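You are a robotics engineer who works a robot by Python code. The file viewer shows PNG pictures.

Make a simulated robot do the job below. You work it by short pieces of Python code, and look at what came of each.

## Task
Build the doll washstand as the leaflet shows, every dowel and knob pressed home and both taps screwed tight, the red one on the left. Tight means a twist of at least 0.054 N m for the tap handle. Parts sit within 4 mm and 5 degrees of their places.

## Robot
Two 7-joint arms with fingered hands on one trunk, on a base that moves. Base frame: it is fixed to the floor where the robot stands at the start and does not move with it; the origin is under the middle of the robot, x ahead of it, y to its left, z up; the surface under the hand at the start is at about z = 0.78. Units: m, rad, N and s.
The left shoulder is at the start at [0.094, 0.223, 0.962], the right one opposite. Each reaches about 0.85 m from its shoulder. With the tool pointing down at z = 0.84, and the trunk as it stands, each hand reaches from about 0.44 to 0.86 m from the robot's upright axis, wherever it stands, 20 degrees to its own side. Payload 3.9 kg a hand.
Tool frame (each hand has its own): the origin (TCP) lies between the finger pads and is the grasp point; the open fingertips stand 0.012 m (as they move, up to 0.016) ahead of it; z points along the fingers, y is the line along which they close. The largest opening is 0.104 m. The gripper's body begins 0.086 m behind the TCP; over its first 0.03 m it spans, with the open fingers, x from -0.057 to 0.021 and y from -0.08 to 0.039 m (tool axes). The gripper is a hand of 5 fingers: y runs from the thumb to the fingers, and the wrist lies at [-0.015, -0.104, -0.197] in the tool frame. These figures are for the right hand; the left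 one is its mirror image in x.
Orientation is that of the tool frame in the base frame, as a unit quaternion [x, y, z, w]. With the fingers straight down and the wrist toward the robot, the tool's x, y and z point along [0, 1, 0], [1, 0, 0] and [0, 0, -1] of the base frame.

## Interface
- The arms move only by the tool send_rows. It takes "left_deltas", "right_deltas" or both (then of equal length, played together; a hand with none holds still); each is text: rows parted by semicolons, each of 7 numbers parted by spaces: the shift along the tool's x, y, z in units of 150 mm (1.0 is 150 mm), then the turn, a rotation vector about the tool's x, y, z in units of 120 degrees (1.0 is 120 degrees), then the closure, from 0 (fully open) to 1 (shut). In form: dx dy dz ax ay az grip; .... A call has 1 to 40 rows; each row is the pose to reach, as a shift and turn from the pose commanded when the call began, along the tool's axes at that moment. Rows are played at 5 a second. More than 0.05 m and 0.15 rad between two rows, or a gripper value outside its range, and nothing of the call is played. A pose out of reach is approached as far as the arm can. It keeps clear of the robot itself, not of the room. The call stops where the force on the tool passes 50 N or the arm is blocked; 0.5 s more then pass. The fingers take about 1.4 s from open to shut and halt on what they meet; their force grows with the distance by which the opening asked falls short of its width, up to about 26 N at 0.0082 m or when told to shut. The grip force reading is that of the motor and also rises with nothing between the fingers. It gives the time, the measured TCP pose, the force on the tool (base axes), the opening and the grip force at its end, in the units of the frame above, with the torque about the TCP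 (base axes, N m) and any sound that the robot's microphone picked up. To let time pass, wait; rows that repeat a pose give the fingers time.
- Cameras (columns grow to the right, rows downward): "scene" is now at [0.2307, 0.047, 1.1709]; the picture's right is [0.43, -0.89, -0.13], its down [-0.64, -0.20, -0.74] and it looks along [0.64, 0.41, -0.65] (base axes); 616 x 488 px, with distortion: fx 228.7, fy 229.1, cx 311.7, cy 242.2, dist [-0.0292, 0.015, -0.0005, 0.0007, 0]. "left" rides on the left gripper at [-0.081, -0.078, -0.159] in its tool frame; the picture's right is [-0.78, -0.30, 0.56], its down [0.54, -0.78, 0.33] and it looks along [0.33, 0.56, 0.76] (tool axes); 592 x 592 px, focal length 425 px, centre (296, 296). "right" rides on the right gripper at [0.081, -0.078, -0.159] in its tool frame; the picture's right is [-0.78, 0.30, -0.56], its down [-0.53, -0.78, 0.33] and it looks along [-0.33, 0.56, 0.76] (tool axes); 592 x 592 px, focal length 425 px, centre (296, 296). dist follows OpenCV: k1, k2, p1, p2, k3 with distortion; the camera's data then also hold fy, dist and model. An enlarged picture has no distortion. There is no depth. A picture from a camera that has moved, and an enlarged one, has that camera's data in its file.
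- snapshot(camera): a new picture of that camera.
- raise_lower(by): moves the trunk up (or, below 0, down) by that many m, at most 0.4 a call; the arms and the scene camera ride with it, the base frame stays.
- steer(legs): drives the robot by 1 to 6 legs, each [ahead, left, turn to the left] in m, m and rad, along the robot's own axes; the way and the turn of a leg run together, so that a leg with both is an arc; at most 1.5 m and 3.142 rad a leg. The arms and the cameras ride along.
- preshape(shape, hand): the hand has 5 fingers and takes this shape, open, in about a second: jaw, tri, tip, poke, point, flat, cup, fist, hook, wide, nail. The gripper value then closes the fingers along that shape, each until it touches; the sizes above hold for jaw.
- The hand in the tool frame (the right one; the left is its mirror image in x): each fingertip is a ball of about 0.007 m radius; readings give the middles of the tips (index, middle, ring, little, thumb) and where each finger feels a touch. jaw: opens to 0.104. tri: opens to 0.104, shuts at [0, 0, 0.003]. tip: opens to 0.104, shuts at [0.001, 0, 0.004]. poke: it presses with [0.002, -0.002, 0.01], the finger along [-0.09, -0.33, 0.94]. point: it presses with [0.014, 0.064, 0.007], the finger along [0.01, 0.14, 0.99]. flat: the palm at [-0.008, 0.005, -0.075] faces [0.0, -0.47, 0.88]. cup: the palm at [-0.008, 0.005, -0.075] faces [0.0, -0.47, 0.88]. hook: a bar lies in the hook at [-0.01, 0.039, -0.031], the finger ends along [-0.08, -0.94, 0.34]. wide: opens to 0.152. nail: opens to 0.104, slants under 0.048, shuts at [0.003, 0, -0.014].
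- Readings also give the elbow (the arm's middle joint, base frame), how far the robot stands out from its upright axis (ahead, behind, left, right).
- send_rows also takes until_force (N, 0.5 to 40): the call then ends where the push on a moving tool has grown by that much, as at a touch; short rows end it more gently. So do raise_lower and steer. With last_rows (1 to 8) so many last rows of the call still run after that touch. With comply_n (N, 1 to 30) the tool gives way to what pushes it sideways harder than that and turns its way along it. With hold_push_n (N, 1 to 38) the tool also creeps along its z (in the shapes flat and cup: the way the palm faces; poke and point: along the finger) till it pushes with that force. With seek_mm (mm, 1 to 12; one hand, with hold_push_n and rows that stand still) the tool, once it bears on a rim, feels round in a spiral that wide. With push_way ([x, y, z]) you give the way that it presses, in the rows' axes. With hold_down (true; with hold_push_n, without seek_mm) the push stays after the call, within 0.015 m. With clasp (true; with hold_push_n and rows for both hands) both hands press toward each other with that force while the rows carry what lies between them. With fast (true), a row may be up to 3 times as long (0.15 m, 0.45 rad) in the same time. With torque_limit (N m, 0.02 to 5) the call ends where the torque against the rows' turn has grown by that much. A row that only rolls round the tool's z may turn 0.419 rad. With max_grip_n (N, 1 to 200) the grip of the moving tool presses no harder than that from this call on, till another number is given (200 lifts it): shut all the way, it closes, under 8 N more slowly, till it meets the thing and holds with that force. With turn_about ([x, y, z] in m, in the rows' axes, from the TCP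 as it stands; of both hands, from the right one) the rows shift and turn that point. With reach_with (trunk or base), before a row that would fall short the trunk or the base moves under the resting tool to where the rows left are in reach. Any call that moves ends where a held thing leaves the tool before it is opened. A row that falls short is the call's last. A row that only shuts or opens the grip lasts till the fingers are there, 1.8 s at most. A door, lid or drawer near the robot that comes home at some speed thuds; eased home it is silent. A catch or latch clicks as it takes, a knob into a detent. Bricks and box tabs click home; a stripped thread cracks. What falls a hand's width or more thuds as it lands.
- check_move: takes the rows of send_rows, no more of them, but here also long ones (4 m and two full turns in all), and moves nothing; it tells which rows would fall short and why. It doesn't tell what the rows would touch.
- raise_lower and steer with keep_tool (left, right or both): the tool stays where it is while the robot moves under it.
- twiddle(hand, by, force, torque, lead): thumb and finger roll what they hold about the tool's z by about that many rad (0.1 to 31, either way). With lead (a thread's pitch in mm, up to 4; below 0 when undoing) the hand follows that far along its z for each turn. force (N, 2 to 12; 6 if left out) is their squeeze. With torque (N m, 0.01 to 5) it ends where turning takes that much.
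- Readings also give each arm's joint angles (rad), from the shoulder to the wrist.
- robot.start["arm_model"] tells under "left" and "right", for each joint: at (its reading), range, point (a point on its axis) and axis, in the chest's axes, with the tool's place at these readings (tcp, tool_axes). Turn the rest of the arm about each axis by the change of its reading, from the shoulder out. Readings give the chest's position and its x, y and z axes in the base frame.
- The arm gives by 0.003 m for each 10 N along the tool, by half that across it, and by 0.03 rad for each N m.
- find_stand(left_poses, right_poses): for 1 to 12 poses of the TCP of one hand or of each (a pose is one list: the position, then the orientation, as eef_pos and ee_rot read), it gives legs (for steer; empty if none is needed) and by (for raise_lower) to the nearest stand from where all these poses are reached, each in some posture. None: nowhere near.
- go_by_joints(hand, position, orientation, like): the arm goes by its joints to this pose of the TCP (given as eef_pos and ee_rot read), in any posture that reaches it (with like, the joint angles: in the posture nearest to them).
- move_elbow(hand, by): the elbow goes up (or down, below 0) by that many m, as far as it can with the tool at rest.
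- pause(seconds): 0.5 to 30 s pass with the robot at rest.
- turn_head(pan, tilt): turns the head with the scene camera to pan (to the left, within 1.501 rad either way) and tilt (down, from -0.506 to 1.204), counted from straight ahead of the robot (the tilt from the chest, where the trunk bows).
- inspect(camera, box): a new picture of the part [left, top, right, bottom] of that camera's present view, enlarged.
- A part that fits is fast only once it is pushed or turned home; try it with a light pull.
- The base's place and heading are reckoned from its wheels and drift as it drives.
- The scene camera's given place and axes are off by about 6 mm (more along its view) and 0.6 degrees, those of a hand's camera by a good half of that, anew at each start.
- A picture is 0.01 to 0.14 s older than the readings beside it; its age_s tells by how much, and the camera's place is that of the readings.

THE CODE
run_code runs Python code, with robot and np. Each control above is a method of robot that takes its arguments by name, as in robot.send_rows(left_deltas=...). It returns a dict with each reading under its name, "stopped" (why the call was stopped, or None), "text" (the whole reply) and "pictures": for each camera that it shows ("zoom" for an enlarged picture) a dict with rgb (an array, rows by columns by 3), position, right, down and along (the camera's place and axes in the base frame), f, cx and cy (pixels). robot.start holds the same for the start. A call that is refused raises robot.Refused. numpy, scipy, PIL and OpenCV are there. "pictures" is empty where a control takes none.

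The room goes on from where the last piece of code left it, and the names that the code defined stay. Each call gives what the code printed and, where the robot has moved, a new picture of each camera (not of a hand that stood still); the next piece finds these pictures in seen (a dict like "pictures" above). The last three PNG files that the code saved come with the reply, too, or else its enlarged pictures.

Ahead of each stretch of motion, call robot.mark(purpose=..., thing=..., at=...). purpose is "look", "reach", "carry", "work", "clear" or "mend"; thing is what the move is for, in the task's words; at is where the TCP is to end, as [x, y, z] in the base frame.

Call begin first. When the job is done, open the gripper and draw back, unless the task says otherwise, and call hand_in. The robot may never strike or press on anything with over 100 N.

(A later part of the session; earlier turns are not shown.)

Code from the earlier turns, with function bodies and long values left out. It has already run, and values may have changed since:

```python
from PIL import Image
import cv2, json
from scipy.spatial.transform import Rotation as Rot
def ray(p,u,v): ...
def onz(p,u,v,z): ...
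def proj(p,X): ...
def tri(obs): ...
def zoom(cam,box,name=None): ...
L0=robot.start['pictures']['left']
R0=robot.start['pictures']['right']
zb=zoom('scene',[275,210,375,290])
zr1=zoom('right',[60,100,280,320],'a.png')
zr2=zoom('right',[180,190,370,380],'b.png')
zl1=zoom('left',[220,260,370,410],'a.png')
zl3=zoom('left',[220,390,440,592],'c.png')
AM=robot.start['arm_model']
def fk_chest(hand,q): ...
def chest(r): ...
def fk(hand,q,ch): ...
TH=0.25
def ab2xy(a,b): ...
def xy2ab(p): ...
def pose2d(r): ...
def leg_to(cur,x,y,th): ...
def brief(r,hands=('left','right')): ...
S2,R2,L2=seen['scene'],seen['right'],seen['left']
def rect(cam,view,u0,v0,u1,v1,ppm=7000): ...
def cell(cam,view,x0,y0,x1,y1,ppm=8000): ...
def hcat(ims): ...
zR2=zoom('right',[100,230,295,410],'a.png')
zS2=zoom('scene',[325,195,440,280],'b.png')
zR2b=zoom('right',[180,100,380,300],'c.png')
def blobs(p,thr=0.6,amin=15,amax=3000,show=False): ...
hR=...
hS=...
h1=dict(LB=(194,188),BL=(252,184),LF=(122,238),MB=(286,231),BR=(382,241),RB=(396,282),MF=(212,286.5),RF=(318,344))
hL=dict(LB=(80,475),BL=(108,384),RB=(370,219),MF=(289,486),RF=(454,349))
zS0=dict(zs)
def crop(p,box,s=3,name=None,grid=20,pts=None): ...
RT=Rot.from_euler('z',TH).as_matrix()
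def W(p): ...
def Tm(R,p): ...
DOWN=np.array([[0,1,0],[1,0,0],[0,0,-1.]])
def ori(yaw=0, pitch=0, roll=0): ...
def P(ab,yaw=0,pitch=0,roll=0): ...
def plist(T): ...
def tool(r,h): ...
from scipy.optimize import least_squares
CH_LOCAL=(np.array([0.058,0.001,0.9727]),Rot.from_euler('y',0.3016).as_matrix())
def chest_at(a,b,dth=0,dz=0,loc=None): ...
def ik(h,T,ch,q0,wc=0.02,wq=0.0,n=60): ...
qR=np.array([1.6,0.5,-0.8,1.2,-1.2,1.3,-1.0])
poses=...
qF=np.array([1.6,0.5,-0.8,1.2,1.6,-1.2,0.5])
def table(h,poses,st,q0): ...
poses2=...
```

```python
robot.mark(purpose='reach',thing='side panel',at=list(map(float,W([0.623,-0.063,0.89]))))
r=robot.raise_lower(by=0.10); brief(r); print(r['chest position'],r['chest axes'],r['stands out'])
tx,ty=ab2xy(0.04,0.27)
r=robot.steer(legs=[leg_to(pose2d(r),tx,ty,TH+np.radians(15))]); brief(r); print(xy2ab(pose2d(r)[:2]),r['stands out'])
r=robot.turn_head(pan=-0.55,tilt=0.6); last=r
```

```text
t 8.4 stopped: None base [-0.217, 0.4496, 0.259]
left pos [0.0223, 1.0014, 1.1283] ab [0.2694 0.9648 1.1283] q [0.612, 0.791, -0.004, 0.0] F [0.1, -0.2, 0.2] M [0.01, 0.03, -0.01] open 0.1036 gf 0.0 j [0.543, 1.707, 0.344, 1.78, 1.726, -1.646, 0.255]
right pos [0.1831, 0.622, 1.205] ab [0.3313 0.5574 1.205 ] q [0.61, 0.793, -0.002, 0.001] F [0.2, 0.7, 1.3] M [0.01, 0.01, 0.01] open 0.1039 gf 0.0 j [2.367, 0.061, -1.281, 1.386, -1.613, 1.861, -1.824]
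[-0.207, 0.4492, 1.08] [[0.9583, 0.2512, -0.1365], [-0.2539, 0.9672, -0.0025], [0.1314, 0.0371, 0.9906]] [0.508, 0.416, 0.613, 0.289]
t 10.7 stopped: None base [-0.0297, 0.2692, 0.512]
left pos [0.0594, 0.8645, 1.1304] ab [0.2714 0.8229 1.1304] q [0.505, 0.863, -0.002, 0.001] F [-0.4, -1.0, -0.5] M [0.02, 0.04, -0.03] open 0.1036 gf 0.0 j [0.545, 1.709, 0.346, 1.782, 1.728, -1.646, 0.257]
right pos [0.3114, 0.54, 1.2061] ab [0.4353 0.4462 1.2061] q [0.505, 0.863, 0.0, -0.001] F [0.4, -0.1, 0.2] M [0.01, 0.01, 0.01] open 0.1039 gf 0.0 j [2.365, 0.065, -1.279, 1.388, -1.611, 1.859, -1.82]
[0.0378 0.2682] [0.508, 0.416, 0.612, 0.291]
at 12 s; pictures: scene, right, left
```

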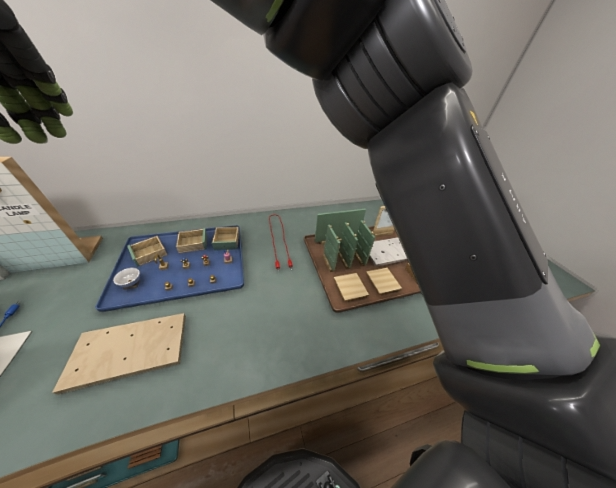

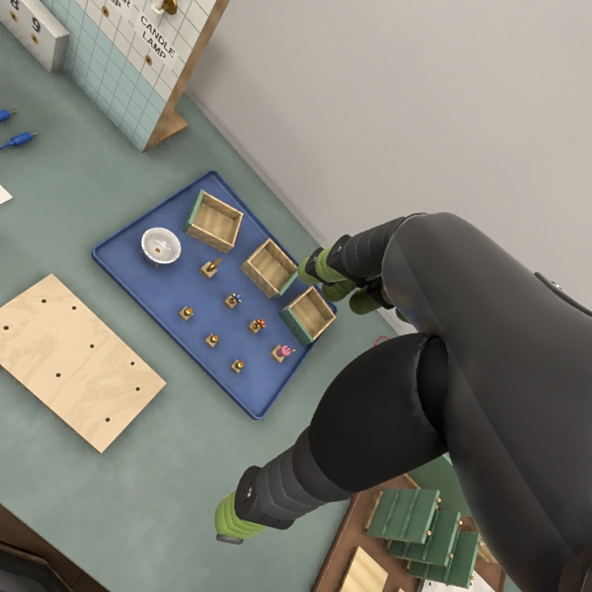

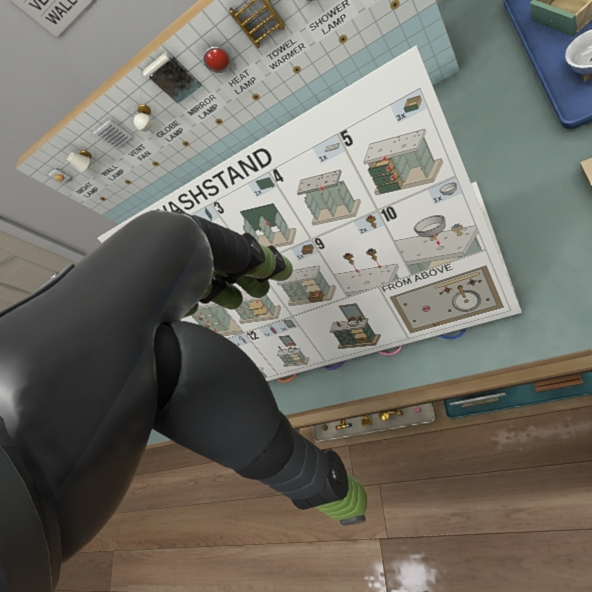

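```python
S3,R3,L3=seen['scene'],seen['right'],seen['left']
zS3b=zoom('scene',[50,305,190,400]); zR3b=zoom('right',[0,270,180,455]); 
zS3p=zoom('scene',[305,200,415,305],'a.png'); zR3p=zoom('right',[355,465,495,592],'b.png')
zS3t=zoom('scene',[105,220,250,310]); zR3t=zoom('right',[130,180,340,390],'c.png')
print(blobs(zS3b));print(blobs(zR3b))
ch=chest(last)
for k,T in poses.items():
    q,err,mg,p=ik('right',T,ch,qF)
    print('  %-9s'%k,round(err,4),q.round(2),'mg',mg.min().round(2),'elbow',xy2ab(p[3]).round(2))
```

```text
[(np.float64(478.8), np.float64(111.0), 77, 12, 9), (np.float64(533.4), np.float64(132.0), 83, 12, 9), (np.float64(248.9), np.float64(157.3), 90, 13, 10), (np.float64(356.2), np.float64(169.0), 91, 13, 11), (np.float64(163.6), np.float64(209.0), 105, 15, 11), (np.float64(516.8), np.float64(228.1), 104, 13, 11), (np.float64(324.7), np.float64(272.3), 118, 14, 12), (np.float64(114.9), np.float64(320.3), 133, 16, 13)]
[(np.float64(140.1), np.float64(99.3), 161, 16, 13), (np.float64(236.9), np.float64(121.1), 146, 15, 13), (np.float64(19.4), np.float64(185.2), 199, 18, 15), (np.float64(294.1), np.float64(243.7), 149, 15, 13), (np.float64(423.8), np.float64(298.5), 130, 14, 12), (np.float64(186.4), np.float64(336.1), 179, 16, 15), (np.float64(440.1), np.float64(380.5), 137, 13, 14), (np.float64(344.2), np.float64(478.7), 167, 15, 14)]
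  p1        0.0 [ 1.27  1.09 -0.87  1.35  1.88 -1.53 -1.08] mg 0.48 elbow [ 0.36 -0.17  1.02]
  p3        0.0 [ 1.28  1.19 -0.87  1.15  1.94 -1.65 -1.34] mg 0.35 elbow [ 0.34 -0.19  1.03]
  L         0.0 [ 1.58 -0.15 -1.31  1.03  1.44 -1.1  -0.18] mg 0.25 elbow [0.43 0.21 1.04]
  Lhi       0.0 [ 1.66 -0.15 -1.3   1.02  1.49 -1.15 -0.18] mg 0.25 elbow [0.43 0.22 1.07]
  R         0.0 [ 1.47  0.34 -1.23  1.65  1.41 -1.2  -0.07] mg 0.74 elbow [0.46 0.06 1.01]
  back      0.0 [ 1.36  1.17 -1.07  1.52  1.07 -1.21  0.6 ] mg 0.8 elbow [ 0.35 -0.18  1.04]
  backpl    0.0 [ 1.79 -0.15 -1.64  1.26  1.04 -1.58  1.68] mg 0.26 elbow [0.43 0.21 1.1 ]
  top       0.0 [ 0.84  1.64 -1.    1.61  1.37 -0.65  0.39] mg 0.9 elbow [ 0.23 -0.25  1.09]
  toppl     0.0 [ 1.93 -0.17 -1.69  1.38  1.19 -1.61  1.8 ] mg 0.24 elbow [0.42 0.22 1.15]
  mirror    0.0 [ 1.24  1.3  -0.88  1.14  1.32 -1.1   0.05] mg 0.91 elbow [ 0.32 -0.21  1.04]
  mirrorpl  0.0 [ 2.11 -0.03 -1.66  1.36  1.35 -1.6   1.63] mg 0.37 elbow [0.42 0.17 1.2 ]
  shelf     0.0 [ 1.69  1.95 -1.94  1.98  2.25 -0.63 -2.01] mg 0.54 elbow [ 0.12 -0.26  1.07]
  shelfin   0.0 [ 1.4   0.18 -1.52  1.96  0.52 -1.29  0.3 ] mg 0.55 elbow [0.45 0.11 0.98]
  basket    0.0 [ 1.86  1.94 -1.94  1.54  2.34 -1.08 -2.18] mg 0.52 elbow [ 0.12 -0.26  1.05]
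at 12 s; pictures: a.png, b.png, c.png
```

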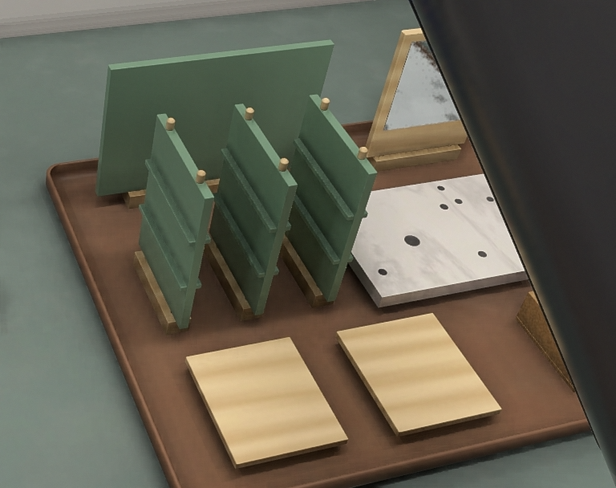

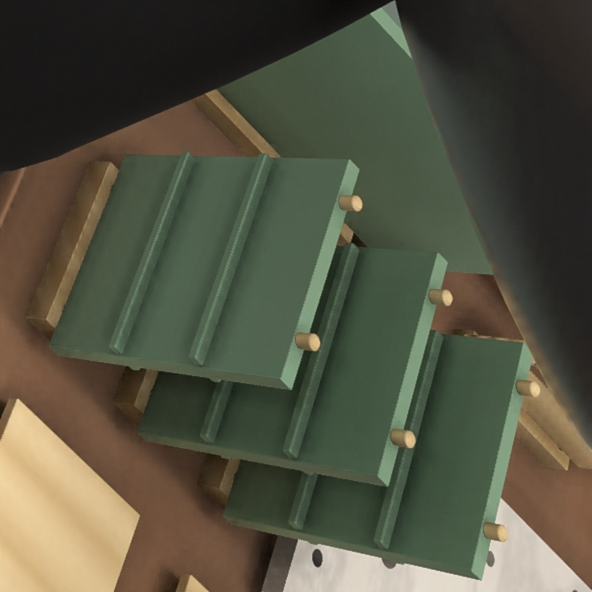

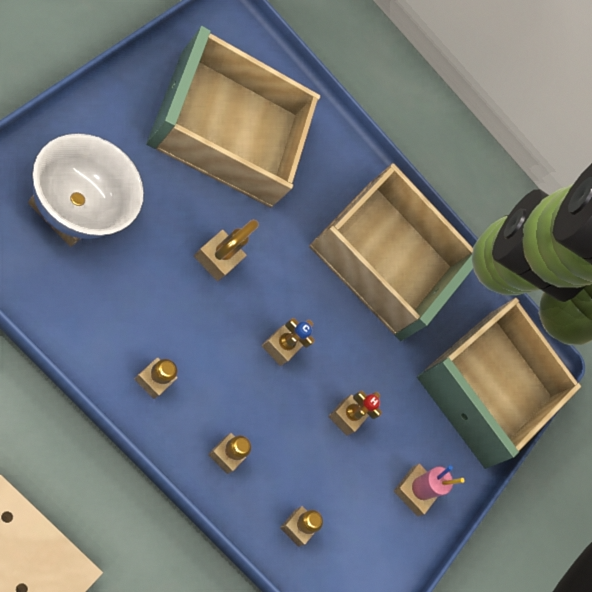

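```python
OBS=[]  # (pic,cam,stand,pid,u,v,sig)
def addobs(p,cam,stand,d,sig=0.8):
    for k,(u,v) in d.items(): OBS.append((p,cam,stand,k,float(u),float(v),sig))
pre=lambda s,d:{s+k:v for k,v in d.items()}
addobs(zR2,'right',2,pre('B_',hR)); addobs(zS2,'scene',2,pre('B_',hS))
addobs(zb,'scene',0,pre('B_',h1),1.0); addobs(zl3,'left',0,pre('B_',hL),1.0)
addobs(zS3b,'scene',3,pre('B_',dict(BR=(478.8,111),RB=(533.4,132),BL=(248.9,157.3),MB=(356.2,169),LB=(163.6,209),RF=(516.8,228.1),MF=(324.7,272.3),LF=(114.9,320.3))),0.5)
addobs(zR3b,'right',3,pre('B_',dict(LB=(140.1,99.3),BL=(236.9,121.1),LF=(19.4,185.2),MB=(294.1,243.7),BR=(423.8,298.5),MF=(186.4,336.1),RB=(440.1,380.5),RF=(344.2,478.7))),0.5)
addobs(zS0,'scene',0,dict(p1b=(81.3,114.5),p1f=(75.5,148.5),p2b=(144,113.5),p2f=(143,148.5),p3b=(209.7,112.5),p3f=(214.5,149)),1.2)
addobs(zr1,'right',0,dict(p1b=(189.5,199),p1f=(147,314),p2b=(331.5,264),p2f=(299.5,376),p3b=(457.5,323),p3f=(433,431)),1.2)
addobs(zS3p,'scene',3,dict(p1b=(171,120),p1f=(201.5,173),p2b=(250,110),p2f=(284.5,161),p3b=(326,100),p3f=(363,150)),1.2)
addobs(zR3p,'right',3,dict(p1b=(357,203.5),p1f=(315,342),p2b=(448,297.5),p2f=(410,439),p3b=(534,389),p3f=(502,533)),1.5)
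tS=dict(LB=(247,216.5),LF=(254,256),cup=(295,238.7),MB=(341.3,219.2),MF=(356,260.4),basin=(405.4,252.3),RF=(466.5,265.5),RB=(442.9,222.3),tapL=(358.2,217.4),tapR=(423,219.3),spout=(391,220.6),mirL=(347.3,205.4),mirR=(423.1,207.1))
tR=dict(LB=(130.5,263.5),LF=(107.5,372.5),cup=(196.5,350),MB=(290,326.5),MF=(275.5,431),basin=(354,432),RF=(422.5,482.5),RB=(431.5,382),tapL=(317.5,331),tapR=(407.5,367),spout=(362.5,355.5),mirL=(312.5,296),mirR=(419.5,339.5))
addobs(zS0,'scene',0,pre('T_',tS)); addobs(zr2,'right',0,pre('T_',tR))
addobs(zS3p,'scene',3,pre('T_',dict(LF=(382.5,272),cup=(412,240.5),MF=(482.5,254),MB=(443.5,207),tapL=(458.5,201.5),mirL=(440.5,188))))
addobs(zR3p,'right',3,pre('T_',dict(LF=(317,557))))
addobs(zR3t,'right',3,dict(drain=(77.5,199),tapC=(304.5,329),tapH=(373.5,402),k1=(166,370),k2=(239.5,446),k3=(312.5,520)),1.2)
addobs(zR2b,'right',2,dict(drain=(173,301.5),tapC=(418,397),k1=(307,463)),1.2)
addobs(zl1,'left',0,dict(tapC=(176.5,192),tapH=(301,66),k1=(224,446),k2=(354,319),k3=(492,186)),1.5)
CAL={c:np.zeros(6) for c in('scene','right','left')}; DR={}
def camT(p): return Tm(np.stack([p['right'],p['down'],p['along']],1),p['position'])
def d6(v): return Tm(Rot.from_rotvec(v[:3]).as_matrix(),v[3:])
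def d3(v): return Tm(Rot.from_euler('z',v[2]).as_matrix(),[v[0],v[1],0])
def ortho(T):
    T=T.copy();U,_,V=np.linalg.svd(T[:3,:3]);T[:3,:3]=U@V;return T
def withT(p,T):
    q=dict(p);q['right'],q['down'],q['along'],q['position']=T[:3,0],T[:3,1],T[:3,2],T[:3,3];return q
def cal(p,cam): return withT(p,ortho(camT(p))@d6(CAL[cam]))
def bundle(ref,planes=('B_','T_'),verbose=True):
    from scipy.sparse import lil_matrix
    pids=sorted({o[3] for o in OBS}); pids=[k for k in pids if sum(o[3]==k for o in OBS)>=2 or k[:2] in planes]
    obs=[o for o in OBS if o[3] in pids]
    stands=sorted({o[2] for o in obs}-{ref}); cams=['scene','right','left']
    key=lambda p:(tuple(np.round(p['position'],3)),tuple(np.round(p['along'],2)))
    views=sorted({key(o[0]) for o in obs})
    X0=[]
    for k in pids:
        oo=[(o[0],o[4],o[5]) for o in obs if o[3]==k]
        X0.append(tri(oo)[0] if len(oo)>1 else onz(*oo[0],0.8))
    x0=np.r_[np.zeros(18+3*len(stands)+6*len(views)),np.ravel(X0)]
    groups={}
    for o in obs: groups.setdefault(id(o[0]),[]).append(o)
    n1=18+3*len(stands);n2=n1+6*len(views)
    G=[(g[0][0],ortho(camT(g[0][0])),cams.index(g[0][1]),stands.index(g[0][2]) if g[0][2]!=ref else -1,views.index(key(g[0][0])),[pids.index(o[3]) for o in g],np.array([[o[4],o[5]] for o in g]),np.array([o[6] for o in g])) for g in groups.values()]
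    def f(x,parts=False):
        X=x[n2:].reshape(-1,3);res=[]
        for p,T,ci,si,vi,idx,uv,sg in G:
            T2=T@d6(x[6*ci:6*ci+6])@d6(x[n1+6*vi:n1+6*vi+6])
            if si>=0:T2=d3(x[18+3*si:21+3*si])@T2
            res.append(((proj(withT(p,T2),X[idx])-uv)/sg[:,None]).ravel())
        if parts:return res
        res.append(x[:6]/np.r_[[0.007]*3,0.004,0.004,0.006]);res.append(x[6:18]/np.tile(np.r_[[0.004]*3,0.002,0.002,0.003],2))
        res.append(x[18:n1]/0.02);res.append(x[n1:n2]/np.tile(np.r_[[0.0008]*3,[0.0003]*3],len(views)))
        for pl in planes:
            z=X[[i for i,k in enumerate(pids) if k.startswith(pl)],2]
            if len(z):res.append((z-z.mean())/0.0001)
        return np.concatenate(res)
    s=least_squares(f,x0,x_scale=0.001,loss='soft_l1',f_scale=2.0,max_nfev=25)
    x=s.x;cov=np.linalg.inv(s.jac.T@s.jac);sd=np.sqrt(np.diag(cov))
    for i,c in enumerate(cams): CAL[c]=x[6*i:6*i+6].copy()
    for i,st in enumerate(stands): DR[st]=x[18+3*i:21+3*i].copy()
    PT={k:x[n2+3*i:n2+3*i+3] for i,k in enumerate(pids)}
    if verbose:
        for i,c in enumerate(cams): print(c,CAL[c]*1000,'sd',sd[6*i:6*i+6]*1000)
        print('drift',DR);print('rms',[round(float(np.sqrt((q**2).mean())),2) for q in f(x,True)])
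        print('view dev',np.abs(x[n1:n2].reshape(-1,6)).max(0)*1000)
    return PT,{k:sd[n2+3*i:n2+3*i+3] for i,k in enumerate(pids)}
PT,SD=bundle(3)
for k in PT: print(k,xy2ab(PT[k]),SD[k]*1000)
```

```text
scene [-1.4318  4.2091  8.5996  1.5248  0.2936  0.4824] sd [1.7444 2.131  1.7745 1.23   1.7863 1.2492]
right [-1.7821  2.007  -2.4568  1.4716  0.4468  3.1096] sd [2.2139 2.1069 2.0742 1.4227 1.367  1.5969]
left [-2.875  -1.9471 -3.8577 -0.2224  1.4275 -1.9229] sd [3.1151 3.1779 2.6444 1.571  1.5492 2.0956]
drift {0: array([-0.0003, -0.0042,  0.0028]), 2: array([-0.0022,  0.0039,  0.0027])}
rms [0.21, 0.23, 0.25, 0.28, 0.2, 0.11, 0.16, 0.13, 0.23, 0.2, 0.13, 0.37, 0.28, 0.27]
view dev [0.3804 0.6991 0.2032 0.1622 0.0922 0.0412]
B_BL [0.5292 0.5827 0.7916] [1.9753 1.6234 3.1052]
B_BR [0.5285 0.482  0.7916] [1.9231 1.3813 3.103 ]
B_LB [0.5102 0.611  0.7916] [1.9267 1.6813 3.1056]
B_LF [0.4598 0.6112 0.7916] [1.7611 1.6011 3.1065]
B_MB [0.5096 0.5324 0.7916] [1.8748 1.4522 3.1041]
B_MF [0.4593 0.5327 0.7916] [1.6977 1.3718 3.1033]
B_RB [0.5091 0.454  0.7916] [1.838  1.3044 3.1025]
B_RF [0.4588 0.4543 0.7916] [1.6545 1.2247 3.1015]
B_cLB [0.5416 0.6325 0.7916] [2.0941 1.8455 3.1047]
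B_cLF [0.4286 0.6332 0.7916] [1.6867 1.6763 3.1042]
B_cRB [0.5398 0.4314 0.7916] [2.0121 1.3564 3.1045]
B_cRF [0.4273 0.4321 0.7916] [1.56   1.1719 3.104 ]
T_LB [ 0.6463 -0.1141  0.7972] [3.0728 2.7564 3.536 ]
T_LF [ 0.5956 -0.114   0.7972] [2.7896 2.7384 3.534 ]
T_MB [ 0.6459 -0.1926  0.7972] [3.212  3.1321 3.5361]
T_MF [ 0.5955 -0.1928  0.7972] [2.9387 3.1226 3.5358]
T_RB [ 0.6458 -0.2714  0.7972] [3.3813 3.5457 3.5362]
T_RF [ 0.5951 -0.2712  0.7972] [3.108  3.5435 3.5359]
T_basin [ 0.6075 -0.232   0.7972] [3.088  3.3369 3.5359]
T_cup [ 0.6189 -0.1503  0.7972] [2.9844 2.9177 3.5357]
T_mirL [ 0.6652 -0.2018  0.7972] [3.3367 3.1836 3.5363]
T_mirR [ 0.6651 -0.2624  0.7972] [3.4712 3.501  3.5362]
T_spout [ 0.6457 -0.2319  0.7972] [3.2983 3.3389 3.5361]
T_tapL [ 0.6489 -0.2069  0.7972] [3.2551 3.2036 3.5362]
T_tapR [ 0.6487 -0.2572  0.7972] [3.3674 3.471  3.5361]
drain [0.6722 0.5744 0.7936] [3.0151 1.9598 3.9254]
k1 [0.636  0.4793 0.7987] [2.4255 1.6232 3.3057]
k2 [0.6348 0.4244 0.7992] [2.5945 1.6397 3.7609]
k3 [0.6337 0.3692 0.7996] [2.6803 1.5489 3.9037]
p1b [0.6484 0.0342 0.9087] [2.7241 2.1575 2.9052]
p1f [0.5981 0.0343 0.9087] [2.4936 2.1197 2.9075]
p2b [ 0.6486 -0.0183  0.9086] [2.8564 2.3647 2.9862]
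p2f [ 0.5983 -0.0182  0.9084] [2.6198 2.3386 2.9883]
p3b [ 0.6486 -0.0707  0.9082] [2.9989 2.6005 3.0699]
p3f [ 0.5981 -0.0702  0.9082] [2.7561 2.5828 3.0693]
tapC [0.7054 0.443  0.8126] [2.7995 1.7094 3.359 ]
tapH [0.7039 0.3876 0.8128] [3.1087 1.7264 3.8688]
at 12 s; pictures: none, as the robot has not moved
```

```python
import inspect as _i
DIST=[('B_LF','B_RF',0.156),('B_LB','B_RB',0.156),('B_BL','B_BR',0.100),('T_LF','T_RF',0.156),('T_LB','T_RB',0.156)]
def bundle(ref,planes=('B_','T_'),verbose=True,dsig=0.00015):
    pids=sorted({o[3] for o in OBS}); pids=[k for k in pids if sum(o[3]==k for o in OBS)>=2 or k[:2] in planes]
    obs=[o for o in OBS if o[3] in pids]
    stands=sorted({o[2] for o in obs}-{ref}); cams=['scene','right','left']
    key=lambda p:(tuple(np.round(p['position'],3)),tuple(np.round(p['along'],2)))
    views=sorted({key(o[0]) for o in obs})
    X0=[]
    for k in pids:
        oo=[(o[0],o[4],o[5]) for o in obs if o[3]==k]
        X0.append(PT[k] if k in PT else (tri(oo)[0] if len(oo)>1 else onz(*oo[0],0.8)))
    x0=np.r_[np.zeros(18+3*len(stands)+6*len(views)),np.ravel(X0)]
    x0[:18]=np.concatenate([CAL[c] for c in cams])
    groups={}
    for o in obs: groups.setdefault(id(o[0]),[]).append(o)
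    n1=18+3*len(stands);n2=n1+6*len(views)
    G=[(g[0][0],ortho(camT(g[0][0])),cams.index(g[0][1]),stands.index(g[0][2]) if g[0][2]!=ref else -1,views.index(key(g[0][0])),[pids.index(o[3]) for o in g],np.array([[o[4],o[5]] for o in g]),np.array([o[6] for o in g])) for g in groups.values()]
    DD=[(pids.index(a),pids.index(b),d) for a,b,d in DIST if a in pids and b in pids]
    def f(x,parts=False):
        X=x[n2:].reshape(-1,3);res=[]
        for p,T,ci,si,vi,idx,uv,sg in G:
            T2=T@d6(x[6*ci:6*ci+6])@d6(x[n1+6*vi:n1+6*vi+6])
            if si>=0:T2=d3(x[18+3*si:21+3*si])@T2
            res.append(((proj(withT(p,T2),X[idx])-uv)/sg[:,None]).ravel())
        if parts:return res
        res.append(x[:6]/np.r_[[0.007]*3,0.004,0.004,0.006]);res.append(x[6:18]/np.tile(np.r_[[0.004]*3,0.002,0.002,0.003],2))
        res.append(x[18:n1]/0.02);res.append(x[n1:n2]/np.tile(np.r_[[0.0008]*3,[0.0003]*3],len(views)))
        for pl in planes:
            z=X[[i for i,k in enumerate(pids) if k.startswith(pl)],2]
            if len(z):res.append((z-z.mean())/0.0001)
        res.append(np.array([(np.linalg.norm(X[a]-X[b])-d)/dsig for a,b,d in DD]))
        return np.concatenate(res)
    s=least_squares(f,x0,x_scale=0.001,loss='soft_l1',f_scale=2.0,max_nfev=20)
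    x=s.x;cov=np.linalg.inv(s.jac.T@s.jac);sd=np.sqrt(np.diag(cov))
    for i,c in enumerate(cams): CAL[c]=x[6*i:6*i+6].copy()
    for i,st in enumerate(stands): DR[st]=x[18+3*i:21+3*i].copy()
    P_={k:x[n2+3*i:n2+3*i+3] for i,k in enumerate(pids)}
    if verbose:
        for i,c in enumerate(cams): print(c,CAL[c]*1000,'sd',sd[6*i:6*i+6]*1000)
        print('drift',DR);print('rms',[round(float(np.sqrt((q**2).mean())),2) for q in f(x,True)])
        print('view dev',np.abs(x[n1:n2].reshape(-1,6)).max(0)*1000)
    return P_,{k:sd[n2+3*i:n2+3*i+3] for i,k in enumerate(pids)}
PT,SD=bundle(3)
for k in ['B_LF','B_RF','B_LB','T_LF','p3b','p3f','p1b','p1f']: print(k,xy2ab(PT[k]),SD[k]*1000)
Tpre=P([0.621,-0.068,1.0],90)
q1,err,mg,p=ik('right',Tpre,ch,qF);print(q1,err)
q0=np.array(last['right_joint angles'])
for s in np.linspace(0,1,9):
    t,R,p,a=fk('right',q0+(q1-q0)*s,ch);print(round(s,2),xy2ab(t).round(3),xy2ab(p[5]).round(3),xy2ab(p[3]).round(3))
for uv in [(150,222),(280,198)]: print('wall',xy2ab(onz(S3,*uv,0.78)))
```

```text
scene [-1.2752  4.0181  7.9775  0.7042 -0.1477  0.0249] sd [1.7412 2.1385 1.7301 1.0334 1.7562 1.2126]
right [-1.9933  2.2318 -3.0729  1.114   1.0246  2.5872] sd [2.1315 2.0931 2.0484 1.3701 1.2907 1.5655]
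left [-3.1953 -1.1887 -4.5159  0.3489  1.2115 -3.706 ] sd [3.139  3.0762 2.6216 1.5071 1.5184 1.6767]
drift {0: array([-0.0003, -0.0023,  0.0028]), 2: array([-0.0012,  0.0027,  0.0028])}
rms [0.22, 0.24, 0.25, 0.28, 0.22, 0.1, 0.16, 0.15, 0.24, 0.19, 0.15, 0.36, 0.22, 0.27]
view dev [0.3967 0.6744 0.1884 0.1593 0.1    0.059 ]
B_LF [0.4581 0.6101 0.7948] [1.4422 1.1045 1.8626]
B_RF [0.4572 0.4541 0.7948] [1.2227 1.1447 1.8635]
B_LB [0.5082 0.6098 0.7948] [1.4749 1.1717 1.8629]
T_LF [ 0.5933 -0.1106  0.801 ] [1.5277 1.8552 2.0808]
p3b [ 0.646  -0.0676  0.9111] [1.6487 1.9214 2.1683]
p3f [ 0.5958 -0.0671  0.9112] [1.5821 1.8426 2.1372]
p1b [0.6459 0.0365 0.9114] [1.5472 1.8146 2.1252]
p1f [0.5959 0.0365 0.9114] [1.4806 1.7351 2.1023]
[ 1.7065  1.1747 -1.1126  1.0659  2.0028 -1.8246 -1.243 ] 2.9934307612624705e-05
0.0 [0.434 0.444 1.208] [0.338 0.401 1.405] [0.388 0.129 1.281]
0.12 [0.392 0.494 1.239] [0.414 0.351 1.41 ] [0.412 0.089 1.258]
0.25 [0.403 0.497 1.362] [0.484 0.292 1.401] [0.429 0.047 1.231]
0.38 [0.521 0.42  1.487] [0.546 0.225 1.38 ] [0.437 0.005 1.202]
0.5 [0.703 0.272 1.504] [0.596 0.151 1.349] [ 0.437 -0.037  1.172]
0.62 [0.84  0.112 1.381] [0.631 0.073 1.312] [ 0.428 -0.077  1.144]
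0.75 [0.858 0.    1.191] [ 0.65  -0.009  1.272] [ 0.411 -0.115  1.119]
0.88 [ 0.764 -0.047  1.045] [ 0.651 -0.092  1.233] [ 0.386 -0.151  1.099]
1.0 [ 0.621 -0.068  1.   ] [ 0.636 -0.172  1.197] [ 0.355 -0.183  1.084]
wall [0.954  0.5923 0.78  ]
wall [1.0406 0.1127 0.78  ]
at 12 s; pictures: none, as the robot has not moved
```

```python
r=robot.preshape(shape='tri',hand='right'); print(r['right_fingertips'])
pl=plist(Tpre)
try:
    r=robot.go_by_joints(hand='right',position=pl[:3],orientation=pl[3:],like=[float(x) for x in q1]); brief(r,['right']); last=r
except robot.Refused as e: print('refused',e)
```

```text
[[0.0081, 0.0574, 0.0036], [-0.0089, 0.0586, 0.0047], [-0.0248, -0.008, -0.0507], [-0.0371, -0.0085, -0.0557], [0.0001, -0.0582, 0.0016]]
t 19.7 stopped: None base [-0.0297, 0.2692, 0.512]
right pos [0.6185, 0.0886, 1.0004] ab [ 0.6212 -0.0672  1.0004] q [-0.125, 0.992, -0.001, 0.001] F [0.6, -0.4, -0.3] M [0.03, 0.03, -0.05] open 0.1022 gf 0.1 j [1.679, 1.168, -1.059, 1.072, 1.977, -1.84, -1.232]
at 20 s; pictures: scene, right
```

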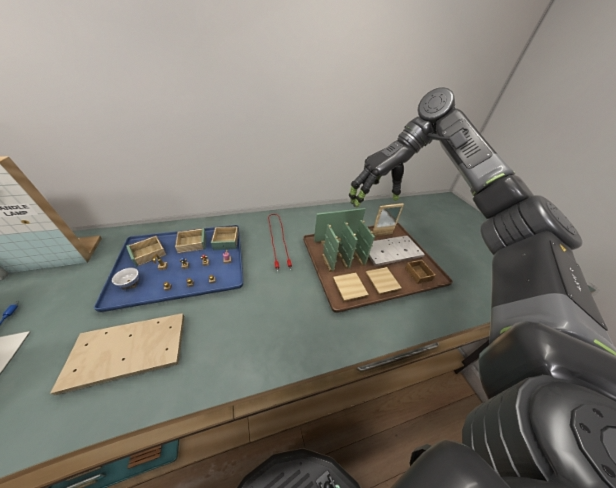

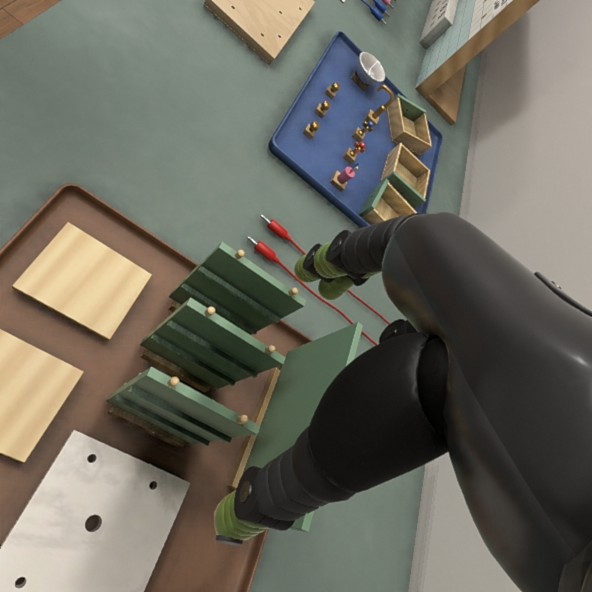

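```python
R4,S4=seen['right'],seen['scene']
zR4p=zoom('right',[100,235,315,450],'a.png'); zR4t=zoom('right',[0,420,200,592]); zR4b=zoom('right',[200,0,320,70]); zR4k=zoom('right',[290,50,410,195],'b.png')
zS4=zoom('scene',[335,130,435,215],'c.png')
def near(p,cam,ids,**kw):
    q=cal(p,cam);B=np.array([b[:2] for b in blobs(p,**kw)]);out={}
    for k in ids:
        uv=proj(q,PT[k])[0]
        if len(B)==0: break
        d=np.linalg.norm(B-uv,axis=1);i=d.argmin()
        if d[i]<18: out[k]=tuple(B[i]);print(k,B[i],(B[i]-uv).round(1))
    return out
o1=near(zR4t,'right',[k for k in PT if k[:2]=='T_']);o2=near(zR4b,'right',[k for k in PT if k[:2]=='B_' and k[2]!='c'])
for k in ['p1b','p1f','p2b','p2f','p3b','p3f']: print(k,proj(cal(zR4p,'right'),PT[k]))
for k in ['k1','k2','k3','tapC','tapH']: print(k,proj(cal(zR4k,'right'),PT[k]))
```

```text
T_LB [452.8 275.9] [3.  4.7]
T_LF [271.3 196.1] [3.2 5.3]
T_MF [ 60.4 561.6] [2.8 5.6]
T_cup [275.1 387.3] [1.8 5.5]
B_BL [494.6  43.4] [6.3 4. ]
B_BR [392.1 179.2] [6.5 3.9]
B_MB [397.2  61. ] [6.7 3.9]
B_RB [307.5 172.2] [7.  3.9]
B_RF [162.9  36.6] [7.3 3.5]
p1b [[529.933  147.8679]]
p1f [[381.9895  44.0759]]
p2b [[467.1465 307.3758]]
p2f [[299.636  202.4962]]
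p3b [[389.5137 500.5766]]
p3f [[198.3939 394.4766]]
k1 [[236.3595 142.4806]]
k2 [[196.5476 216.5369]]
k3 [[152.1043 299.2529]]
tapC [[374.4044 297.419 ]]
tapH [[339.8095 380.9224]]
at 20 s; pictures: a.png, b.png, c.png
```

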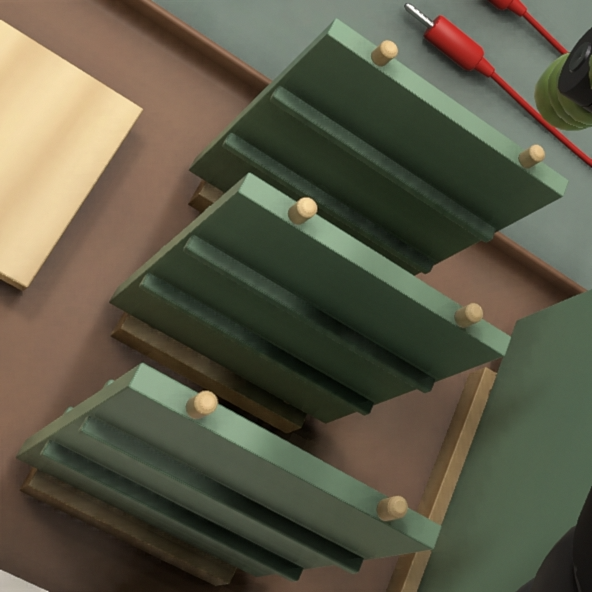

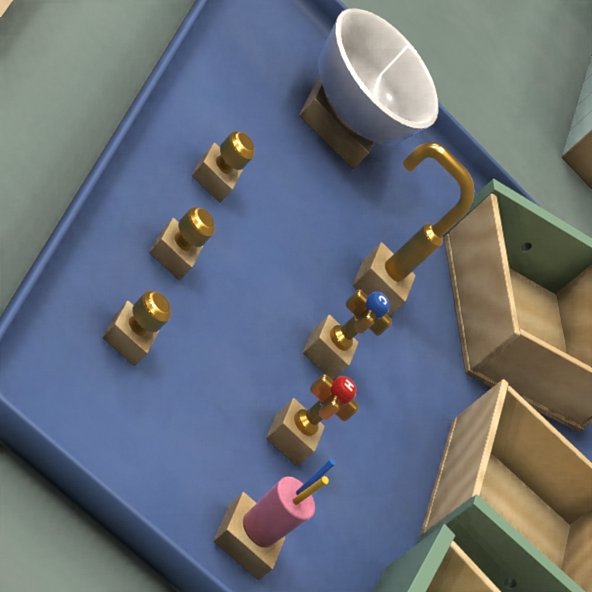

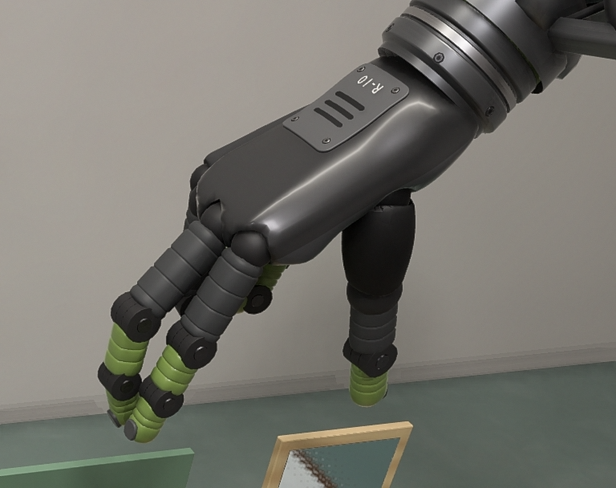

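```python
addobs(zR4t,'right',3,o1,0.7);addobs(zR4b,'right',3,o2,0.7)
addobs(zR4p,'right',3,dict(p1b=(536.5,153.5),p1f=(388.5,49),p2b=(473.5,313),p2f=(306.5,207),p3b=(397,506),p3f=(206,401)),1.5)
addobs(zR4k,'right',3,dict(k1=(242,143.5),k2=(202.5,219.5),k3=(158,303.5),tapC=(381,300),tapH=(347,385)),1.5)
PT,SD=bundle(3)
for k in ['B_LF','B_RF','B_LB','T_LF','p3b','p3f','p1b','p1f','k1','k2','k3','tapC','tapH']: print(k,xy2ab(PT[k]),SD[k]*1000)
from scipy.ndimage import map_coordinates,gaussian_filter
def box_edges(lo,hi):
    E=[]
    for ax in range(3):
        o=[i for i in range(3) if i!=ax]
        for s0 in(0,1):
            for s1 in(0,1):
                a=np.zeros(3);a[o[0]]=(lo,hi)[s0][o[0]];a[o[1]]=(lo,hi)[s1][o[1]];b=a.copy();a[ax]=lo[ax];b[ax]=hi[ax];E.append((a,b))
    return E
def occluded(X,c,boxes,eps=0.0002):
    d=c-X;L=np.linalg.norm(d,axis=1,keepdims=True);d=d/L;occ=np.zeros(len(X),bool)
    d=np.where(np.abs(d)<1e-9,1e-9,d)
    for lo,hi in boxes:
        t0=(np.array(lo)+eps*0.1-X)/d;t1=(np.array(hi)-eps*0.1-X)/d
        tn=np.minimum(t0,t1).max(1);tf=np.maximum(t0,t1).min(1)
        occ|=(tn<tf)&(tf>0)
    return occ
def samples(model,cloc,ns=None,step=0.002):
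    # returns points, tangent ; model: dict(boxes, lines, circles(c,axis,r), cyls(a,b,r), occ)
    E=[]
    for lo,hi in model.get('boxes',[]):E+=box_edges(lo,hi)
    E+=[(np.array(a,float),np.array(b,float)) for a,b in model.get('lines',[])]
    for a,b,rr in model.get('cyls',[]):
        a=np.array(a,float);b=np.array(b,float);n=np.cross(b-a,cloc-a);n/=np.linalg.norm(n);E+=[(a+n*rr,b+n*rr),(a-n*rr,b-n*rr)]
    if ns is None: ns=[max(3,int(np.linalg.norm(b-a)/step)) for a,b in E]
    X=[];Tn=[]
    for (a,b),n in zip(E,ns):
        s=(np.arange(n)+1)/(n+1);X.append(a+s[:,None]*(b-a));Tn.append(np.tile((b-a)/np.linalg.norm(b-a),(n,1)))
    for c,ax,rr in model.get('circles',[]):
        ax=np.array(ax,float);u=np.cross(ax,[0.3,0.5,0.81]);u/=np.linalg.norm(u);v=np.cross(ax,u);n=max(16,int(rr*4000));t=np.arange(n)*2*np.pi/n
        X.append(np.array(c)+rr*(np.cos(t)[:,None]*u+np.sin(t)[:,None]*v));Tn.append(-np.sin(t)[:,None]*u+np.cos(t)[:,None]*v)
    return np.vstack(X),np.vstack(Tn),ns
def xf(T,X): return X@T[:3,:3].T+T[:3,3]
def handmask(p,thr=52):
    im=p['rgb'].astype(int);dark=(im.max(2)<thr+25)&(im.max(2)-im.min(2)<9)
    lime=(im[...,1]>im[...,2]*1.55)&(im[...,1]>im[...,0]*1.08)&(im[...,0]>im[...,2]*1.2)
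    m=cv2.morphologyEx((dark|lime).astype(np.uint8),cv2.MORPH_OPEN,np.ones((15,15),np.uint8))
    return cv2.dilate(m,np.ones((11,11),np.uint8))>0
def fit(mf,T0,pics,par0=None,dof=(1,1,1,1,1,1),rng=(14,8,4,3),prior=(0.05,0.05,0.05,0.005,0.005,0.005),psig=0.002,occ=None,name=None,gmin=1.2,mask=True,verbose=True,step=0.002):
    par0=np.array(par0 if par0 is not None else [],float);x=np.zeros(6+len(par0));dof=np.array(dof,float)
    M=(lambda x:mf(par0+x[6:])) if callable(mf) else (lambda x:mf)
    TT=lambda x:T0@d6(x[:6]*dof)
    ims=[np.stack([gaussian_filter(p['rgb'][...,c].astype(np.float32),1.0) for c in range(3)]) for p in pics]
    mks=[handmask(p) if mask else np.zeros(p['rgb'].shape[:2],bool) for p in pics]
    for R_ in rng:
        data=[];m=M(x);T=TT(x)
        for p,im,mk in zip(pics,ims,mks):
            cl=xf(np.linalg.inv(T),np.array(p['position'])[None])[0]
            X,Tn,ns=samples(m,cl,step=step);ok=~occluded(X,cl,m.get('boxes',[])+m.get('occ',[]))
            Xw=xf(T,X)
            for To,mo in (occ or []):
                Ti=np.linalg.inv(To);ok&=~occluded(xf(Ti,Xw),xf(Ti,np.array(p['position'])[None])[0],mo.get('boxes',[])+mo.get('occ',[]))
            uv=proj(p,Xw);t=proj(p,xf(T,X+Tn*1e-4))-uv;t/=np.linalg.norm(t,axis=1,keepdims=True)+1e-12;n=np.stack([-t[:,1],t[:,0]],1)
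            H_,W_=mk.shape;ok&=(uv[:,0]>R_+2)&(uv[:,0]<W_-R_-3)&(uv[:,1]>R_+2)&(uv[:,1]<H_-R_-3)
            ok&=(Xw-p['position'])@np.array(p['along'])>0.02
            idx=np.where(ok)[0];idx=idx[~mk[uv[idx,1].astype(int),uv[idx,0].astype(int)]]
            s=np.arange(-R_-1,R_+1.01,0.5)
            prof=0
            for dt in(-2,0,2):
                q=uv[idx,None]+s[None,:,None]*n[idx,None]+dt*t[idx,None]
                prof=prof+np.stack([map_coordinates(im[c],[q[...,1],q[...,0]],order=1,mode='nearest') for c in range(3)])/3
            g=np.linalg.norm(prof[:,:,2:]-prof[:,:,:-2],axis=0);ss=s[1:-1]
            pk=(g[:,1:-1]>=g[:,:-2])&(g[:,1:-1]>=g[:,2:]);sc=np.where(pk,np.minimum(g[:,1:-1],12)*np.exp(-0.5*(ss[1:-1]/(R_*0.7))**2),0)
            j=sc.argmax(1)+1;ar=np.arange(len(idx));good=(sc.max(1)>0)&(g[ar,j]>gmin) if len(idx) else np.zeros(0,bool)
            den=g[ar,j-1]-2*g[ar,j]+g[ar,j+1];off=ss[j]+0.25*(g[ar,j-1]-g[ar,j+1])/np.where(np.abs(den)<1e-6,-1e-6,den)
            w=np.minimum(g[ar,j]/6,1)
            data.append((p,ns,idx[good],(uv[idx]+off[:,None]*n[idx])[good],n[idx][good],w[good],uv[ok]))
        def f(x,parts=False):
            m=M(x);T=TT(x);Ti=np.linalg.inv(T);res=[]
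            for p,ns,idx,tg,n,w,_ in data:
                X,_,_=samples(m,xf(Ti,np.array(p['position'])[None])[0],ns)
                res.append(((proj(p,xf(T,X[idx]))-tg)*n).sum(1)*w if len(idx) else np.zeros(0))
            if parts:return res
            return np.concatenate(res+[x[:6]/np.array(prior),x[6:]/psig])
        s_=least_squares(f,x,x_scale=0.001,loss='cauchy',f_scale=max(0.7,R_/4),max_nfev=15);x=s_.x
    T=TT(x);res=f(x,True)
    if verbose:
        sd=np.sqrt(np.diag(np.linalg.inv(s_.jac.T@s_.jac)))
        print('fit n',[len(q) for q in res],'med',[round(float(np.median(np.abs(q))),2) if len(q) else None for q in res],'moved',(x[:6]*dof*1000).round(1),'sd',(sd[:6]*dof*1000).round(2), 'par',((par0+x[6:])*1000).round(2))
    if name:
        outs=[]
        for d in data:
            im=cv2.resize(d[0]['rgb'],None,fx=1.5,fy=1.5,interpolation=cv2.INTER_CUBIC) if len(data)<3 else d[0]['rgb'].copy();k=1.5 if len(data)<3 else 1
            for u,v in d[6]: cv2.circle(im,(int(round((u+0.5)*k-0.5)),int(round((v+0.5)*k-0.5))),1,(255,0,0),-1)
            outs.append(im)
        Image.fromarray(hcat(outs)).save(name)
    return T,par0+x[6:]
def show(T,nm=''):
    e=Rot.from_matrix(RT.T@T[:3,:3]).as_euler('xyz',degrees=True);print(nm,'ab',xy2ab(T[:3,3]),'rpy',e.round(2))
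# panel frame: origin bottom edge, midway between dowels; x=a, y=b
def panel_m(p):
    f,bk,h,t,r1,r2,rt,rw,rf=p
    return dict(boxes=[([-f,-t/2,0],[bk,t/2,h]),([-f+rf,-rw,r1-rt],[bk,rw,r1]),([-f+rf,-rw,r2-rt],[bk,rw,r2])],cyls=[([s*0.025,0,h+0.0005],[s*0.025,0,h+0.005],0.0025) for s in(-1,1)])
pp=[0.040,0.036,0.110,0.006,0.037,0.074,0.003,0.007,0.002]
c=lambda p,cam:cal(p,cam)
zr1c=withT(zr1,d3(DR[0])@camT(cal(zr1,'right')));zS0c=withT(zS0,d3(DR[0])@camT(cal(zS0,'scene')))
for nm,obs in dict(topFL=[(zR4p,141,363),(zR3p,481,579)],botFL=[(zR3p,222,517),(zS3p,326,302)],p1botFL=[(zR3p,51,350),(zS3p,178,329)],p1topFL=[(zR3p,281,383),(zR4p,336,19)],p1topBL=[(zR3p,350,159),(zR4p,567,181)],p1botBL=[(zR3p,126,155),(zS3p,139,252)]).items():
    print(nm,xy2ab(tri([(cal(p,'scene' if p is zS3p else 'right'),u,v) for p,u,v in obs])[0]))
```

```text
scene [-2.2822  4.5245  7.5189  0.1248 -1.5294  0.0853] sd [1.6448 1.3162 1.1629 0.778  1.5607 1.1245]
right [-2.4281  3.373  -4.1898  0.5479 -0.2614  2.7128] sd [1.0934 1.1385 1.2698 1.1129 0.9353 1.2027]
left [-2.7981 -2.3153 -6.3627 -0.0591  1.5154 -4.0233] sd [2.7038 2.8149 2.1278 1.4112 1.3949 1.4359]
drift {0: array([-0.0003, -0.0018,  0.0015]), 2: array([-0.0016,  0.0029,  0.0019])}
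rms [0.2, 0.23, 0.25, 0.24, 0.26, 0.13, 0.15, 0.41, 0.25, 0.23, 0.28, 0.38, 0.18, 0.39, 0.25, 0.16, 0.3, 0.34]
view dev [0.3657 0.7474 0.8258 0.1771 0.0423 0.1639]
B_LF [0.4591 0.6104 0.7952] [0.745  0.5821 1.7253]
B_RF [0.4581 0.4544 0.7952] [0.6154 0.5362 1.725 ]
B_LB [0.5091 0.6101 0.7952] [0.7604 0.5514 1.7251]
T_LF [ 0.5939 -0.1106  0.802 ] [0.6033 0.5271 1.8137]
p3b [ 0.6467 -0.0674  0.9121] [0.6387 0.5758 1.7948]
p3f [ 0.5968 -0.067   0.912 ] [0.6006 0.5621 1.7871]
p1b [0.6469 0.0365 0.912 ] [0.5655 0.5655 1.7732]
p1f [0.5968 0.0366 0.9121] [0.5335 0.5518 1.7645]
k1 [0.6338 0.4792 0.803 ] [0.7472 0.6046 1.8068]
k2 [0.633  0.4247 0.8032] [0.709  0.6591 1.8145]
k3 [0.6321 0.3699 0.8034] [0.6679 0.6262 1.796 ]
tapC [0.703  0.4432 0.8166] [0.7661 0.622  1.8123]
tapH [0.702  0.3882 0.8168] [0.7321 0.6755 1.8203]
topFL [ 0.5812 -0.0656  0.9088]
botFL [ 0.5808 -0.063   0.7975]
p1botFL [0.5799 0.0413 0.7995]
p1topFL [0.5818 0.0394 0.9058]
p1topBL [0.6621 0.0397 0.9055]
p1botBL [0.6635 0.0362 0.7887]
at 20 s; pictures: none, as the robot has not moved
```

```python
pp=[0.040,0.040,0.110,0.006,0.037,0.074,0.003,0.007,0.002]
zr1c=withT(zr1,d3(DR[0])@camT(cal(zr1,'right')));zS0c=withT(zS0,d3(DR[0])@camT(cal(zS0,'scene')))
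Tp={i:Tm(RT,W([0.6218,b,0.7955])) for i,b in((1,0.0366),(2,-0.0153),(3,-0.0672))}
oc=lambda i:[(Tp[j],panel_m(pp)) for j in Tp if j!=i]
Tp[1],pp1=fit(panel_m,Tp[1],[cal(zR3p,'right'),cal(zR4p,'right'),cal(zS3p,'scene'),zr1c],pp,occ=oc(1),name='a.png',mask=False);show(Tp[1])
Tp[3],pp3=fit(panel_m,Tp[3],[cal(zR3p,'right'),cal(zR4p,'right'),cal(zS3p,'scene'),zr1c],pp1,occ=oc(3),name='b.png',mask=False);show(Tp[3])
Tp[2],pp2=fit(panel_m,Tp[2],[cal(zR3p,'right'),cal(zR4p,'right'),cal(zS3p,'scene'),zr1c],pp1,occ=oc(2),mask=False);show(Tp[2])
```

```text
fit n [482, 439, 484, 512] med [0.54, 0.42, 0.65, 0.28] moved [1.3 0.9 0.2 0.3 0.5 0.4] sd [0.55 0.74 0.67 0.13 0.04 0.11] par [ 39.97  39.8  110.07   5.73  36.92  75.15   0.     6.92   0.92]
 ab [0.6221 0.0371 0.7959] rpy [0.07 0.05 0.01]
fit n [356, 467, 431, 487] med [0.3, 0.39, 0.8, 0.27] moved [-0.2  0.4 -2.   0.3  0.1  0.8] sd [0.48 0.73 0.62 0.14 0.04 0.27] par [ 39.96  39.78 109.29   5.88  36.6   74.64   0.     6.85   1.36]
 ab [ 0.6221 -0.0671  0.7963] rpy [-0.01  0.03 -0.11]
fit n [359, 474, 474, 475] med [0.44, 0.29, 0.84, 0.45] moved [-0.8 -0.6 -0.4  0.5  0.2  0.4] sd [0.49 0.69 0.71 0.13 0.04 0.14] par [ 40.07  39.86 109.85   5.9   37.07  75.16  -0.     6.85   0.99]
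 ab [ 0.6223 -0.0151  0.7959] rpy [-0.05 -0.03 -0.02]
at 20 s; pictures: none, as the robot has not moved
```

```python
GRIP={'left':0.0,'right':0.0}
def lerpT(A,B,s):
    rv=Rot.from_matrix(A[:3,:3].T@B[:3,:3]).as_rotvec()
    return Tm(A[:3,:3]@Rot.from_rotvec(rv*s).as_matrix(),A[:3,3]+(B[:3,3]-A[:3,3])*s)
def path(T0,g0,wps,v=0.035,w=0.12,blend=0.03,vend=0.008,acc=0.012):
    # wps: list of (T, grip[, vmax]) ; returns list of (T,g) rows, corners rounded, eased at both ends
    pts=[(T0,g0,v)]+[(x[0],x[1],x[2] if len(x)>2 else v) for x in wps]
    dense=[];
    for (A,ga,_),(B,gb,vm) in zip(pts[:-1],pts[1:]):
        d=np.linalg.norm(B[:3,3]-A[:3,3]);an=np.linalg.norm(Rot.from_matrix(A[:3,:3].T@B[:3,:3]).as_rotvec())
        L=max(d,an*vm/w,abs(gb-ga)*vm/0.14,1e-4);n=max(2,int(L/0.001))
        for i in range(n): 
            T=lerpT(A,B,i/n);dense.append((T,ga+(gb-ga)*i/n,vm,L/n))
    dense.append((pts[-1][0],pts[-1][1],pts[-1][2],0))
    N=len(dense);Pp=np.array([d[0][:3,3] for d in dense]);Q=np.array([Rot.from_matrix(d[0][:3,:3]).as_quat() for d in dense])
    for i in range(1,N):
        if Q[i]@Q[i-1]<0:Q[i]=-Q[i]
    if blend>0 and len(wps)>1:
        P2=Pp.copy();Q2=Q.copy();k=int(blend/0.001)
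        for i in range(N):
            kk=min(k,i//2,(N-1-i)//2);P2[i]=Pp[i-kk:i+kk+1].mean(0);Q2[i]=Q[i-kk:i+kk+1].mean(0)
        Pp,Q=P2,Q2
    ds=np.array([d[3] for d in dense]);vm=np.array([d[2] for d in dense]);vv=vm.copy();vv[0]=min(vv[0],vend);vv[-1]=min(vv[-1],vend)
    for i in range(1,N):vv[i]=min(vv[i],np.sqrt(vv[i-1]**2+2*acc*ds[i-1]))
    for i in range(N-2,-1,-1):vv[i]=min(vv[i],np.sqrt(vv[i+1]**2+2*acc*ds[i]))
    t=np.r_[0,np.cumsum(ds[:-1]/(0.5*(vv[1:]+vv[:-1])))];n=int(np.ceil(t[-1]-1e-9));n=max(n,1)
    G=np.array([d[1] for d in dense]);out=[]
    for k in range(1,n+1):
        tt=t[-1]*k/n;it=lambda A:np.array([np.interp(tt,t,A[:,j]) for j in range(A.shape[1])])
        out.append((Tm(Rot.from_quat(it(Q)).as_matrix(),it(Pp)),float(np.interp(tt,t,G))))
    return out
def rowtext(T0,rows):
    Ti=np.linalg.inv(T0);s=[]
    for T,g in rows:
        D=Ti@T;s.append(' '.join('%.5f'%x for x in np.r_[D[:3,3]/0.15,Rot.from_matrix(D[:3,:3]).as_rotvec()/np.radians(120),min(1,max(0,g))]))
    return '; '.join(s)
# nominal camera-in-tool, averaged over readings, to get the tool's pose with more digits
def cam_in_tool(r,p,h): return np.linalg.inv(tool(r,h))@ortho(camT(p))
CT={}
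for h,prs in (('right',[(robot.start,R0),(last,R4)]),('left',[(robot.start,L0)])):
    for r_,p_ in prs: print(h,cam_in_tool(r_,p_,h).round(4))
def cur(h): return tool(last,h)
def send(h,rows,T0=None,quiet=False,**kw):
    global last
    T0=cur(h) if T0 is None else T0
    r=robot.send_rows(**{h+'_deltas':rowtext(T0,rows)},**kw);last=r;GRIP[h]=rows[-1][1]
    if not quiet: brief(r,[h])
    return r
def go(h,wps,check=True,quiet=False,pk={},hold=0,**kw):
    T0=cur(h);rows=path(T0,GRIP[h],wps,**pk);rows+=[rows[-1]]*hold
    assert len(rows)<=40,len(rows)
    if check:
        c=robot.check_move(**{h+'_deltas':rowtext(T0,rows)})
        if 'short' in c['text'] and not OKTXT(c['text']): print('CHECK:',c['text']);raise RuntimeError('not reachable')
    r=send(h,rows,T0,quiet,**kw)
    D=np.linalg.inv(rows[-1][0])@cur(h)
    if not quiet: print('   rows',len(rows),'err mm',(RT.T@(cur(h)[:3,3]-rows[-1][0][:3,3])*1000).round(1),'mrad',(Rot.from_matrix(D[:3,:3]).as_rotvec()*1000).round(0))
    return r
rows=path(cur('right'),0,[(P([0.622,-0.0671,0.935],90),0.78)])
c=robot.check_move(right_deltas=rowtext(cur('right'),rows));print(len(rows),c['text'])
```

```text
right [[-0.778  -0.5335 -0.3318  0.0819]
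 [ 0.2972 -0.7778  0.5539 -0.0773]
 [-0.5536  0.3323  0.7636 -0.1594]
 [ 0.      0.      0.      1.    ]]
right [[-0.7772 -0.5346 -0.332   0.0808]
 [ 0.2984 -0.7775  0.5535 -0.0793]
 [-0.554   0.3312  0.7638 -0.1593]
 [ 0.      0.      0.      1.    ]]
left [[-0.7745  0.5371  0.334  -0.0816]
 [-0.2968 -0.775   0.558  -0.0799]
 [ 0.5586  0.333   0.7597 -0.1582]
 [ 0.      0.      0.      1.    ]]
8 every row is in reach
right fingertips at the last pose, as now bent (base frame): [[0.597, 0.142, 0.932], [0.613, 0.148, 0.931], [0.645, 0.087, 0.99], [0.656, 0.088, 0.996], [0.634, 0.03, 0.932]]
at 20 s; pictures: scene
```

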